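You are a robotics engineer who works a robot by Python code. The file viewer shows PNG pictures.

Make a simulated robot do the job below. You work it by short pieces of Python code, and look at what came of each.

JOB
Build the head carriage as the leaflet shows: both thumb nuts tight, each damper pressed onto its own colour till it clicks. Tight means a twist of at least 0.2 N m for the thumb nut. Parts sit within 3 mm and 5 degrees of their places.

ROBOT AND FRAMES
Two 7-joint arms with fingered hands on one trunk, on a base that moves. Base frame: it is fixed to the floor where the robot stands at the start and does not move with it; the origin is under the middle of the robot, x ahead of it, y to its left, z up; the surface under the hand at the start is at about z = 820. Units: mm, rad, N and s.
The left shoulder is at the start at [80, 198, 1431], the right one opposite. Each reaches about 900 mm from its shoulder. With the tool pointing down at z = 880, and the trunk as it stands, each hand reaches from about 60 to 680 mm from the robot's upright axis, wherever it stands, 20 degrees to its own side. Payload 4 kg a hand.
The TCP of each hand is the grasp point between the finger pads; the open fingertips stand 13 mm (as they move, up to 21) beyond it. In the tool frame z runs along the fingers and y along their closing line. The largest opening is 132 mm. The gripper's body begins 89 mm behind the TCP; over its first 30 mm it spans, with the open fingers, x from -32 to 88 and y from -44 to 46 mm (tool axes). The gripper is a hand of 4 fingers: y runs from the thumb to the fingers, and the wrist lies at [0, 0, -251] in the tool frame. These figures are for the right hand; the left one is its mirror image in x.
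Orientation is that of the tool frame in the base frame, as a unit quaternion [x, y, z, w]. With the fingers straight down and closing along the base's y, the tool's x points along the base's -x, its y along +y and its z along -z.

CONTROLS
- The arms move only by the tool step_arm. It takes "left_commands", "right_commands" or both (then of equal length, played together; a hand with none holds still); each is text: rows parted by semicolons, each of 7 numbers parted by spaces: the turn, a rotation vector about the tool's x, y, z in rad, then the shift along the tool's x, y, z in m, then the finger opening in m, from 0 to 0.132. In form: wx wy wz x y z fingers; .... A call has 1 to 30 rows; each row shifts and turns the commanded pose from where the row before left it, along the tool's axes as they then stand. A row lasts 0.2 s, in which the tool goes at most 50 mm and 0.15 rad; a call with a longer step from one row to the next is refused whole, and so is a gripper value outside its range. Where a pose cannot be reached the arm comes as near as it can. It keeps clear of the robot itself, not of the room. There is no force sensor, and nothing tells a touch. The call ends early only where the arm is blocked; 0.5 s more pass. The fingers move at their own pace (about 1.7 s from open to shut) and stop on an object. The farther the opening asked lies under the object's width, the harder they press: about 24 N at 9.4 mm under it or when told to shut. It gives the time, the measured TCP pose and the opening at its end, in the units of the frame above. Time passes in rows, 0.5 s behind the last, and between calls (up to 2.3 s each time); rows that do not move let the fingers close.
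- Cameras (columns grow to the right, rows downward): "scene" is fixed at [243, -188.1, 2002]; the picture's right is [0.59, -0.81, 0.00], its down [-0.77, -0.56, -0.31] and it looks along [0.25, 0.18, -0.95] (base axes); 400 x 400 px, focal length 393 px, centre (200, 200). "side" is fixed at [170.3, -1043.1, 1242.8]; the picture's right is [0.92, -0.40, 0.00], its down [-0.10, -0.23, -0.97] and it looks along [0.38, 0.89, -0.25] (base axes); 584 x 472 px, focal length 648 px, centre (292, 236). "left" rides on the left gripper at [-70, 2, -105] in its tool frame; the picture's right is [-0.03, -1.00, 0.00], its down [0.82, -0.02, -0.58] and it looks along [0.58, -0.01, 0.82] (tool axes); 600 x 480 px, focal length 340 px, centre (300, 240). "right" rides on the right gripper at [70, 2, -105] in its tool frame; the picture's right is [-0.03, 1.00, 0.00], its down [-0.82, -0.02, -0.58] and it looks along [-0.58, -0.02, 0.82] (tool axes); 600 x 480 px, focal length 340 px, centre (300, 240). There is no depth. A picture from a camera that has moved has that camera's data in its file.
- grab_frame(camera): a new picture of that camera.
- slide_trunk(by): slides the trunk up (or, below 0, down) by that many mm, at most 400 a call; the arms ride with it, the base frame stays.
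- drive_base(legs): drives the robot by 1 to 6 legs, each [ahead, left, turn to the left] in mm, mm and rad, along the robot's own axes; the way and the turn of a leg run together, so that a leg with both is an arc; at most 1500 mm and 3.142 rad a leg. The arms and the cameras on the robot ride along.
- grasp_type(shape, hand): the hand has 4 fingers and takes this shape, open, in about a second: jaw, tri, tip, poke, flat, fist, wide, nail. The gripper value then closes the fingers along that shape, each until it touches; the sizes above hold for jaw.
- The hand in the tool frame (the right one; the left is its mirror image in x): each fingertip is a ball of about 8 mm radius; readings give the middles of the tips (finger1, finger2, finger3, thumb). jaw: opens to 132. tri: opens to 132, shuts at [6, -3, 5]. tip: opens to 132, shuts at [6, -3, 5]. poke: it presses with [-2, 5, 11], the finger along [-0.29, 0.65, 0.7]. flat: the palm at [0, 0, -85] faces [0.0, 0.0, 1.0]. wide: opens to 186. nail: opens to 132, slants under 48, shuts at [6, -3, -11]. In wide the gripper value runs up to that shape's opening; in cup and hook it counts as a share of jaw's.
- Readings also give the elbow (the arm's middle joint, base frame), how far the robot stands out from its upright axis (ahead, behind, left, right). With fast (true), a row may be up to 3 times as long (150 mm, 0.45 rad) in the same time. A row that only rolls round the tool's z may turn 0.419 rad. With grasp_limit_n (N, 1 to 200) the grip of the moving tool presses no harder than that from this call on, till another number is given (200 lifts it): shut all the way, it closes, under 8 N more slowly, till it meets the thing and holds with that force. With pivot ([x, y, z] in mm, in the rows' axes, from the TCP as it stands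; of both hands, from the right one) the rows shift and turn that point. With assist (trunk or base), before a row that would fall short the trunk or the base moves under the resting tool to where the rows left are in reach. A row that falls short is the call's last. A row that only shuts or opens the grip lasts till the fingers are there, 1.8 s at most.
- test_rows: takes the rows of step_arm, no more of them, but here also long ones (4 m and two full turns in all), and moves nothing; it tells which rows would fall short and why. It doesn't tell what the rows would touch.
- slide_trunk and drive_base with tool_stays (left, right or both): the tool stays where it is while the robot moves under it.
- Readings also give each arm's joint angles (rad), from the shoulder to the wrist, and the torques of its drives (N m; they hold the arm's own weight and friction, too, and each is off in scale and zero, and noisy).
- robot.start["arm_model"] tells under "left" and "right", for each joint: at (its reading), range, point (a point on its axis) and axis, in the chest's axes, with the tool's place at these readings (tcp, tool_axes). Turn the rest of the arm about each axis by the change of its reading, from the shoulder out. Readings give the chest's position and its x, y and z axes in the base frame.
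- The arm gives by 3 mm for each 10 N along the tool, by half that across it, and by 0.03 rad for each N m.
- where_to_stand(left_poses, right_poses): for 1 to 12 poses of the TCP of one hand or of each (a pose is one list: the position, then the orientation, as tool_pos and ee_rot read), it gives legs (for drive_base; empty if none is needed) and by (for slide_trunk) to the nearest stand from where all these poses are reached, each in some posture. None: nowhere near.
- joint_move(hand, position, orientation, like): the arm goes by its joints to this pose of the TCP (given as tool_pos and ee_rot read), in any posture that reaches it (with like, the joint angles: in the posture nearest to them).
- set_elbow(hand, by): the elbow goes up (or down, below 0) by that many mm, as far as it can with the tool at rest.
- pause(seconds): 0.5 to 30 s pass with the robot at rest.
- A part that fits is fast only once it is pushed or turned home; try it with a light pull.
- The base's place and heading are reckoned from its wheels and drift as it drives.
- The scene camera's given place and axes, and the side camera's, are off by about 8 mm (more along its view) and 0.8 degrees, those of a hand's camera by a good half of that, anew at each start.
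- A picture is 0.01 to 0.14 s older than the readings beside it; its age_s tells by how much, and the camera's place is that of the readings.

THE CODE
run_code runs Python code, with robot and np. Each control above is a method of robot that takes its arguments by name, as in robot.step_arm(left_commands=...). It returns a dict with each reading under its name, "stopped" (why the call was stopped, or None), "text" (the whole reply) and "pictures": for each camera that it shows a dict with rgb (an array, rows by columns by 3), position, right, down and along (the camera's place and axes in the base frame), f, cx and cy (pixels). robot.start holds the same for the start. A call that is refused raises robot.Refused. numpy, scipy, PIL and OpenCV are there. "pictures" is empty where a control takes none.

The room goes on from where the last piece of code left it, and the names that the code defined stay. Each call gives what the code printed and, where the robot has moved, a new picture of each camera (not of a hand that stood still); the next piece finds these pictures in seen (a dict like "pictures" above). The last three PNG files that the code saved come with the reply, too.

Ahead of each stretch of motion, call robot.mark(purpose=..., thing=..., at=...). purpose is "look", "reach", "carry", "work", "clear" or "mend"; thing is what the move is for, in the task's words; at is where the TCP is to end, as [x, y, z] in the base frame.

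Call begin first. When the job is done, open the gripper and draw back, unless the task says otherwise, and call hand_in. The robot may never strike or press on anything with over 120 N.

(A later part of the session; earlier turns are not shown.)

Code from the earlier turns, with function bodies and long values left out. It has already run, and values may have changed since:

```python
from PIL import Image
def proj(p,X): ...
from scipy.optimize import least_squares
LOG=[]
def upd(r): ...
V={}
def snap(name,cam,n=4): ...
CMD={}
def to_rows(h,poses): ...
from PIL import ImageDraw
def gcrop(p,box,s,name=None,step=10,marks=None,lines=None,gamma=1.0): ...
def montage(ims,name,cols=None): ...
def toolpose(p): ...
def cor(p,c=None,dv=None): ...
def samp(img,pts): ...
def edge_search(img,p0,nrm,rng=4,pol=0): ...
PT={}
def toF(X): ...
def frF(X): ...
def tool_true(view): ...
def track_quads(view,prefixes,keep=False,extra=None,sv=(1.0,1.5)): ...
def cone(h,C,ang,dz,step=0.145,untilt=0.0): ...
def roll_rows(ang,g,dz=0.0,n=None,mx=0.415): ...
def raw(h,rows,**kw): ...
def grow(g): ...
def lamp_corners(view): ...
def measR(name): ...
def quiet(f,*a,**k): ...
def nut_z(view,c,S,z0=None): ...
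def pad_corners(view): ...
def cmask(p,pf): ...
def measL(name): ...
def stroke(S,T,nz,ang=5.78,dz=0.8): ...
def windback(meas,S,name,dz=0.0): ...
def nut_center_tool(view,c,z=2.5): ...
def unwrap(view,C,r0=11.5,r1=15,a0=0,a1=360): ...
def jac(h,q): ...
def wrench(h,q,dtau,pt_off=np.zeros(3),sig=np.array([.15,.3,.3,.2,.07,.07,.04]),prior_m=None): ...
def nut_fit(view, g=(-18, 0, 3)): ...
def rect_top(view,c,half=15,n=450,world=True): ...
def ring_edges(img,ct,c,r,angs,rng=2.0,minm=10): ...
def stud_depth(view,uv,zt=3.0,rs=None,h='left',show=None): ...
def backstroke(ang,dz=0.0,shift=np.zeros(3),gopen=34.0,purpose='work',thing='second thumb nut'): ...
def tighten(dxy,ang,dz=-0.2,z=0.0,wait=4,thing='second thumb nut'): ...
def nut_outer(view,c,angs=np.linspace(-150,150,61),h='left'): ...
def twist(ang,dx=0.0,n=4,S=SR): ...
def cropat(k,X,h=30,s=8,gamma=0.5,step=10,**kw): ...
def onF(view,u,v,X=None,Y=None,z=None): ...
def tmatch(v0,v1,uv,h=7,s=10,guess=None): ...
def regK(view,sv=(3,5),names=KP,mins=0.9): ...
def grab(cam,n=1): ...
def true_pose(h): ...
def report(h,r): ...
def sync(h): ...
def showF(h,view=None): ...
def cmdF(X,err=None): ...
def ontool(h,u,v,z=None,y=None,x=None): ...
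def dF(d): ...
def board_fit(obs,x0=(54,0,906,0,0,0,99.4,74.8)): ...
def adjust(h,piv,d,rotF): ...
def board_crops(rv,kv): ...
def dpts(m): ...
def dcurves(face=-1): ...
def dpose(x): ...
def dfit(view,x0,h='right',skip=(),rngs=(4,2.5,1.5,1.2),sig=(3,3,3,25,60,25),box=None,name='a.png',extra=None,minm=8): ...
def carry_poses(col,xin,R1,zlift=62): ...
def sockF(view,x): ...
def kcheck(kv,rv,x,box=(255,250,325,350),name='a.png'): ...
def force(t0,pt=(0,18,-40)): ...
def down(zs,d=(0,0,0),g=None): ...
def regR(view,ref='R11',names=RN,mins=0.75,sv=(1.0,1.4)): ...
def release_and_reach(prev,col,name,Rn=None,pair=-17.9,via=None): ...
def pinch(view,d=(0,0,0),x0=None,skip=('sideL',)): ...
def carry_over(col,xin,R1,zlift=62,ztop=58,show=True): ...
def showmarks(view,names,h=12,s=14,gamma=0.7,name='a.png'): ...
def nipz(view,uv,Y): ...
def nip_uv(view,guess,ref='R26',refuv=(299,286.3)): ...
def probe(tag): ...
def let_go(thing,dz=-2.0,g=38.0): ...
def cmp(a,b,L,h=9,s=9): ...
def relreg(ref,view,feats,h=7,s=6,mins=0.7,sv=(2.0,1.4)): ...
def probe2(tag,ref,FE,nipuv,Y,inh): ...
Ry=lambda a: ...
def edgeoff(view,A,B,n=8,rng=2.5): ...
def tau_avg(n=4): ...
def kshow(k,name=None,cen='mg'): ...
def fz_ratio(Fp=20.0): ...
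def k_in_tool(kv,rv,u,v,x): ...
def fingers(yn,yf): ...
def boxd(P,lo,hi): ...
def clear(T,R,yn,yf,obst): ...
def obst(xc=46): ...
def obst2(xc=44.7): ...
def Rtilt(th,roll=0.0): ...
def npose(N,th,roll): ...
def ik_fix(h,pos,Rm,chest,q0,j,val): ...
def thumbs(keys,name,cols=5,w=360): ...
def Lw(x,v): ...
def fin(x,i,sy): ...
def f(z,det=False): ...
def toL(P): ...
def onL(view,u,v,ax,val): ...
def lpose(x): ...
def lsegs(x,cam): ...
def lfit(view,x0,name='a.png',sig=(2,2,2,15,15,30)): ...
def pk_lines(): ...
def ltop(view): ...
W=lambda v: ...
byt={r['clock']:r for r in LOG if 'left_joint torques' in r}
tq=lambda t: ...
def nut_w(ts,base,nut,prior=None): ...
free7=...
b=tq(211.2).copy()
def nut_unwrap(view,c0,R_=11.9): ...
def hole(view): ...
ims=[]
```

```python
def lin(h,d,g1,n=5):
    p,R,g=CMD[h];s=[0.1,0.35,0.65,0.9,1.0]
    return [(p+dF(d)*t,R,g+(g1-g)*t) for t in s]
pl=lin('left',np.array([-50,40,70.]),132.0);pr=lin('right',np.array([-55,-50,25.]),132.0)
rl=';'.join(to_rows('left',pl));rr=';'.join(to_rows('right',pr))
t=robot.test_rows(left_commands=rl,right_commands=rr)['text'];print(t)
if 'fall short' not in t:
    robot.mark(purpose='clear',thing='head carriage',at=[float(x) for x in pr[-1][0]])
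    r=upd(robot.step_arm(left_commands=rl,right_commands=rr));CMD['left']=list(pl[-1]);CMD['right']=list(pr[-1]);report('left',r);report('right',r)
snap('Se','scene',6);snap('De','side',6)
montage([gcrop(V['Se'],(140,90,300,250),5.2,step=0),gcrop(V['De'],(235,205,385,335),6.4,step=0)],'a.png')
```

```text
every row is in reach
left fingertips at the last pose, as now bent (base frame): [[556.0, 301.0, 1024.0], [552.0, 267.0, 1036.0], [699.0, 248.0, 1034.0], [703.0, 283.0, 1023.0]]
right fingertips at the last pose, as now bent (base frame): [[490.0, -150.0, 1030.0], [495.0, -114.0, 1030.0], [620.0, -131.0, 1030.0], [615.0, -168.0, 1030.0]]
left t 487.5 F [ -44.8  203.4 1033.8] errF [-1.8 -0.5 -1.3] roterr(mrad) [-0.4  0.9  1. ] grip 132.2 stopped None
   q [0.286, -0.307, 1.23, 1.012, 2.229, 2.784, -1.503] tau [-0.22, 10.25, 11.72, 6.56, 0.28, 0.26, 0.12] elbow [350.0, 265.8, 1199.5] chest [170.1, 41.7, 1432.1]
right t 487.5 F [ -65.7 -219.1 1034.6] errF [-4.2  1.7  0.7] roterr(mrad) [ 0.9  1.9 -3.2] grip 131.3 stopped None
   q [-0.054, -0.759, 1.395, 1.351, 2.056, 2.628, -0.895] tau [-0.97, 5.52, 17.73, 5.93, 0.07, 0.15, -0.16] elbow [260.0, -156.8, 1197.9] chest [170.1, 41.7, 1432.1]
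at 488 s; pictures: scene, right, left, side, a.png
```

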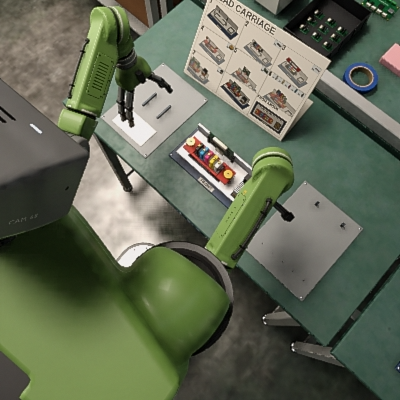

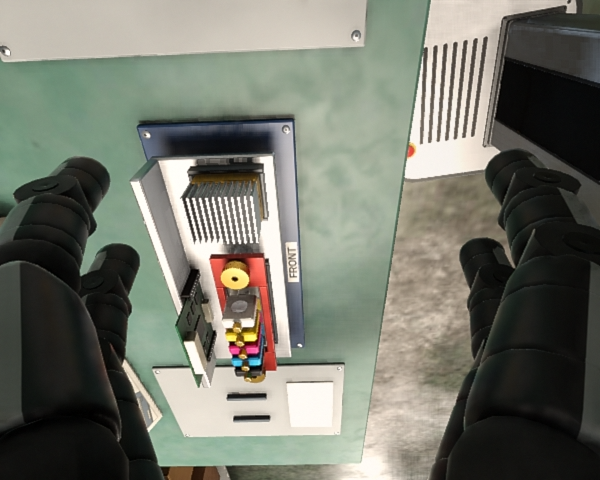

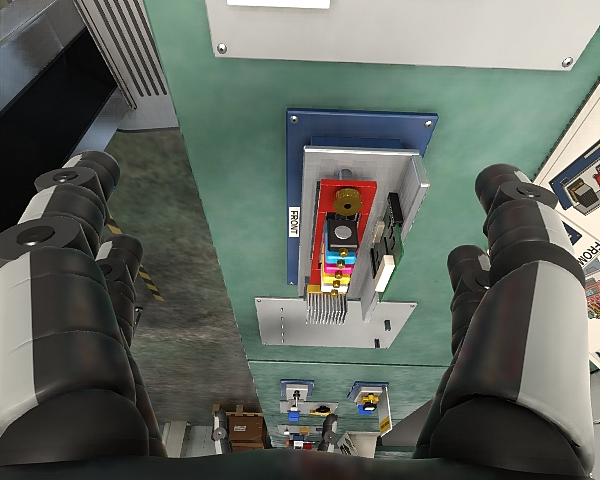

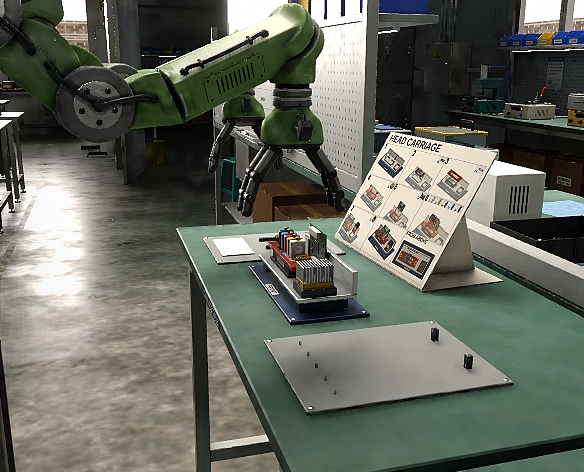

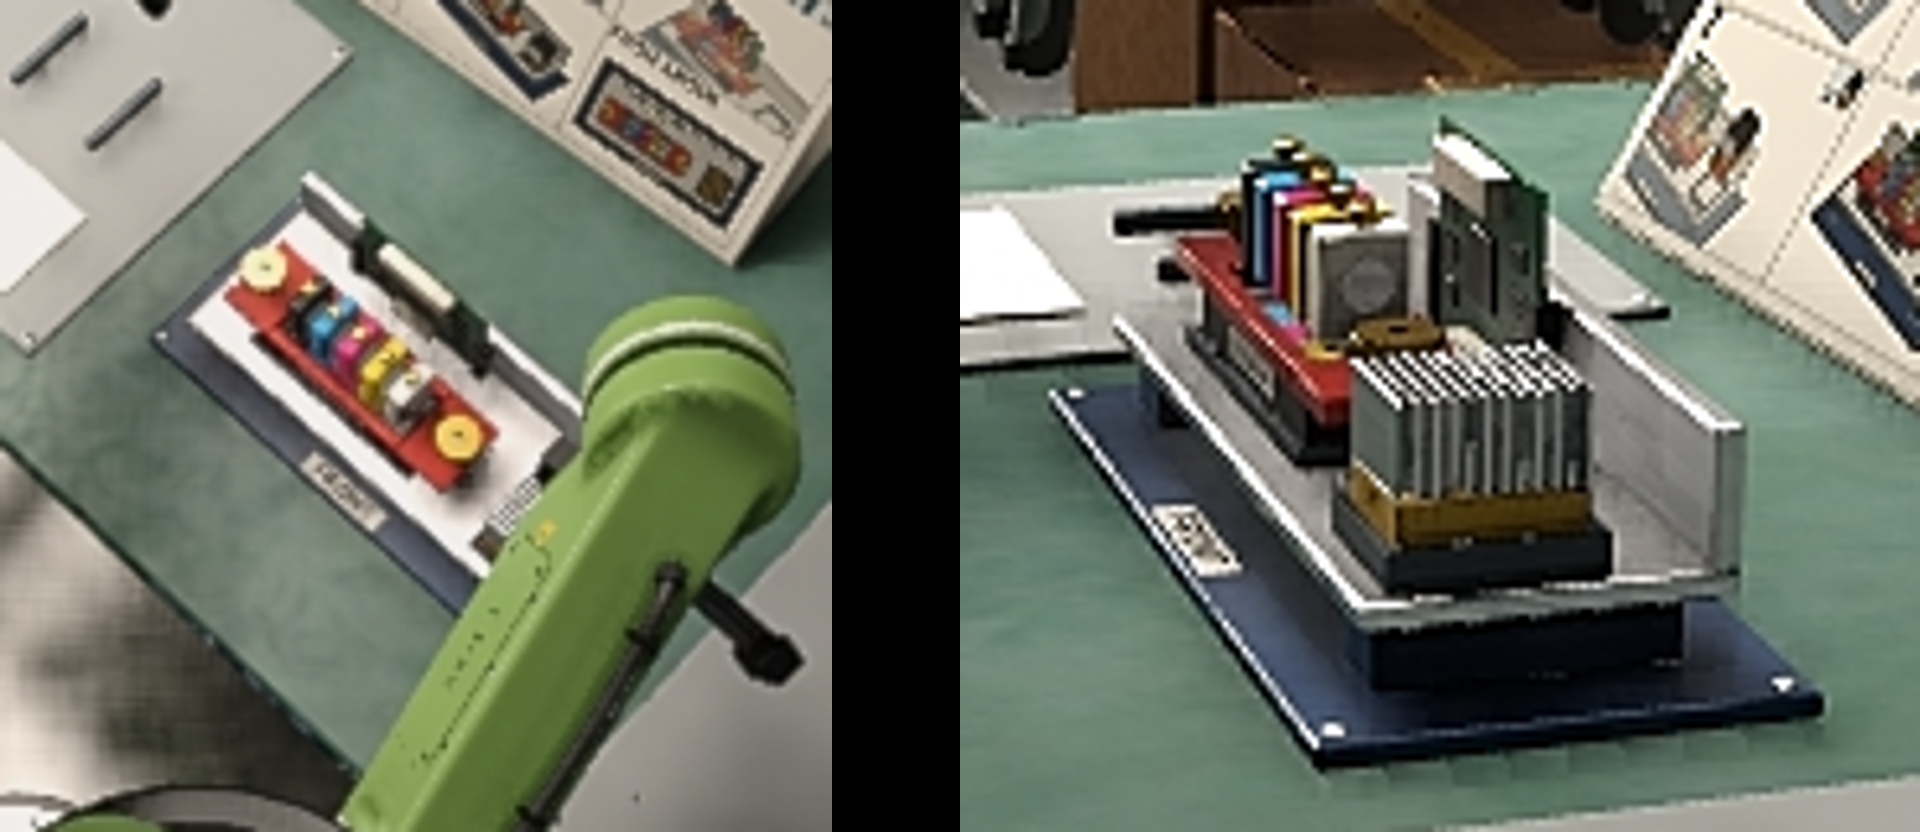

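Request:
hand_in()

```text
Handed in.
```

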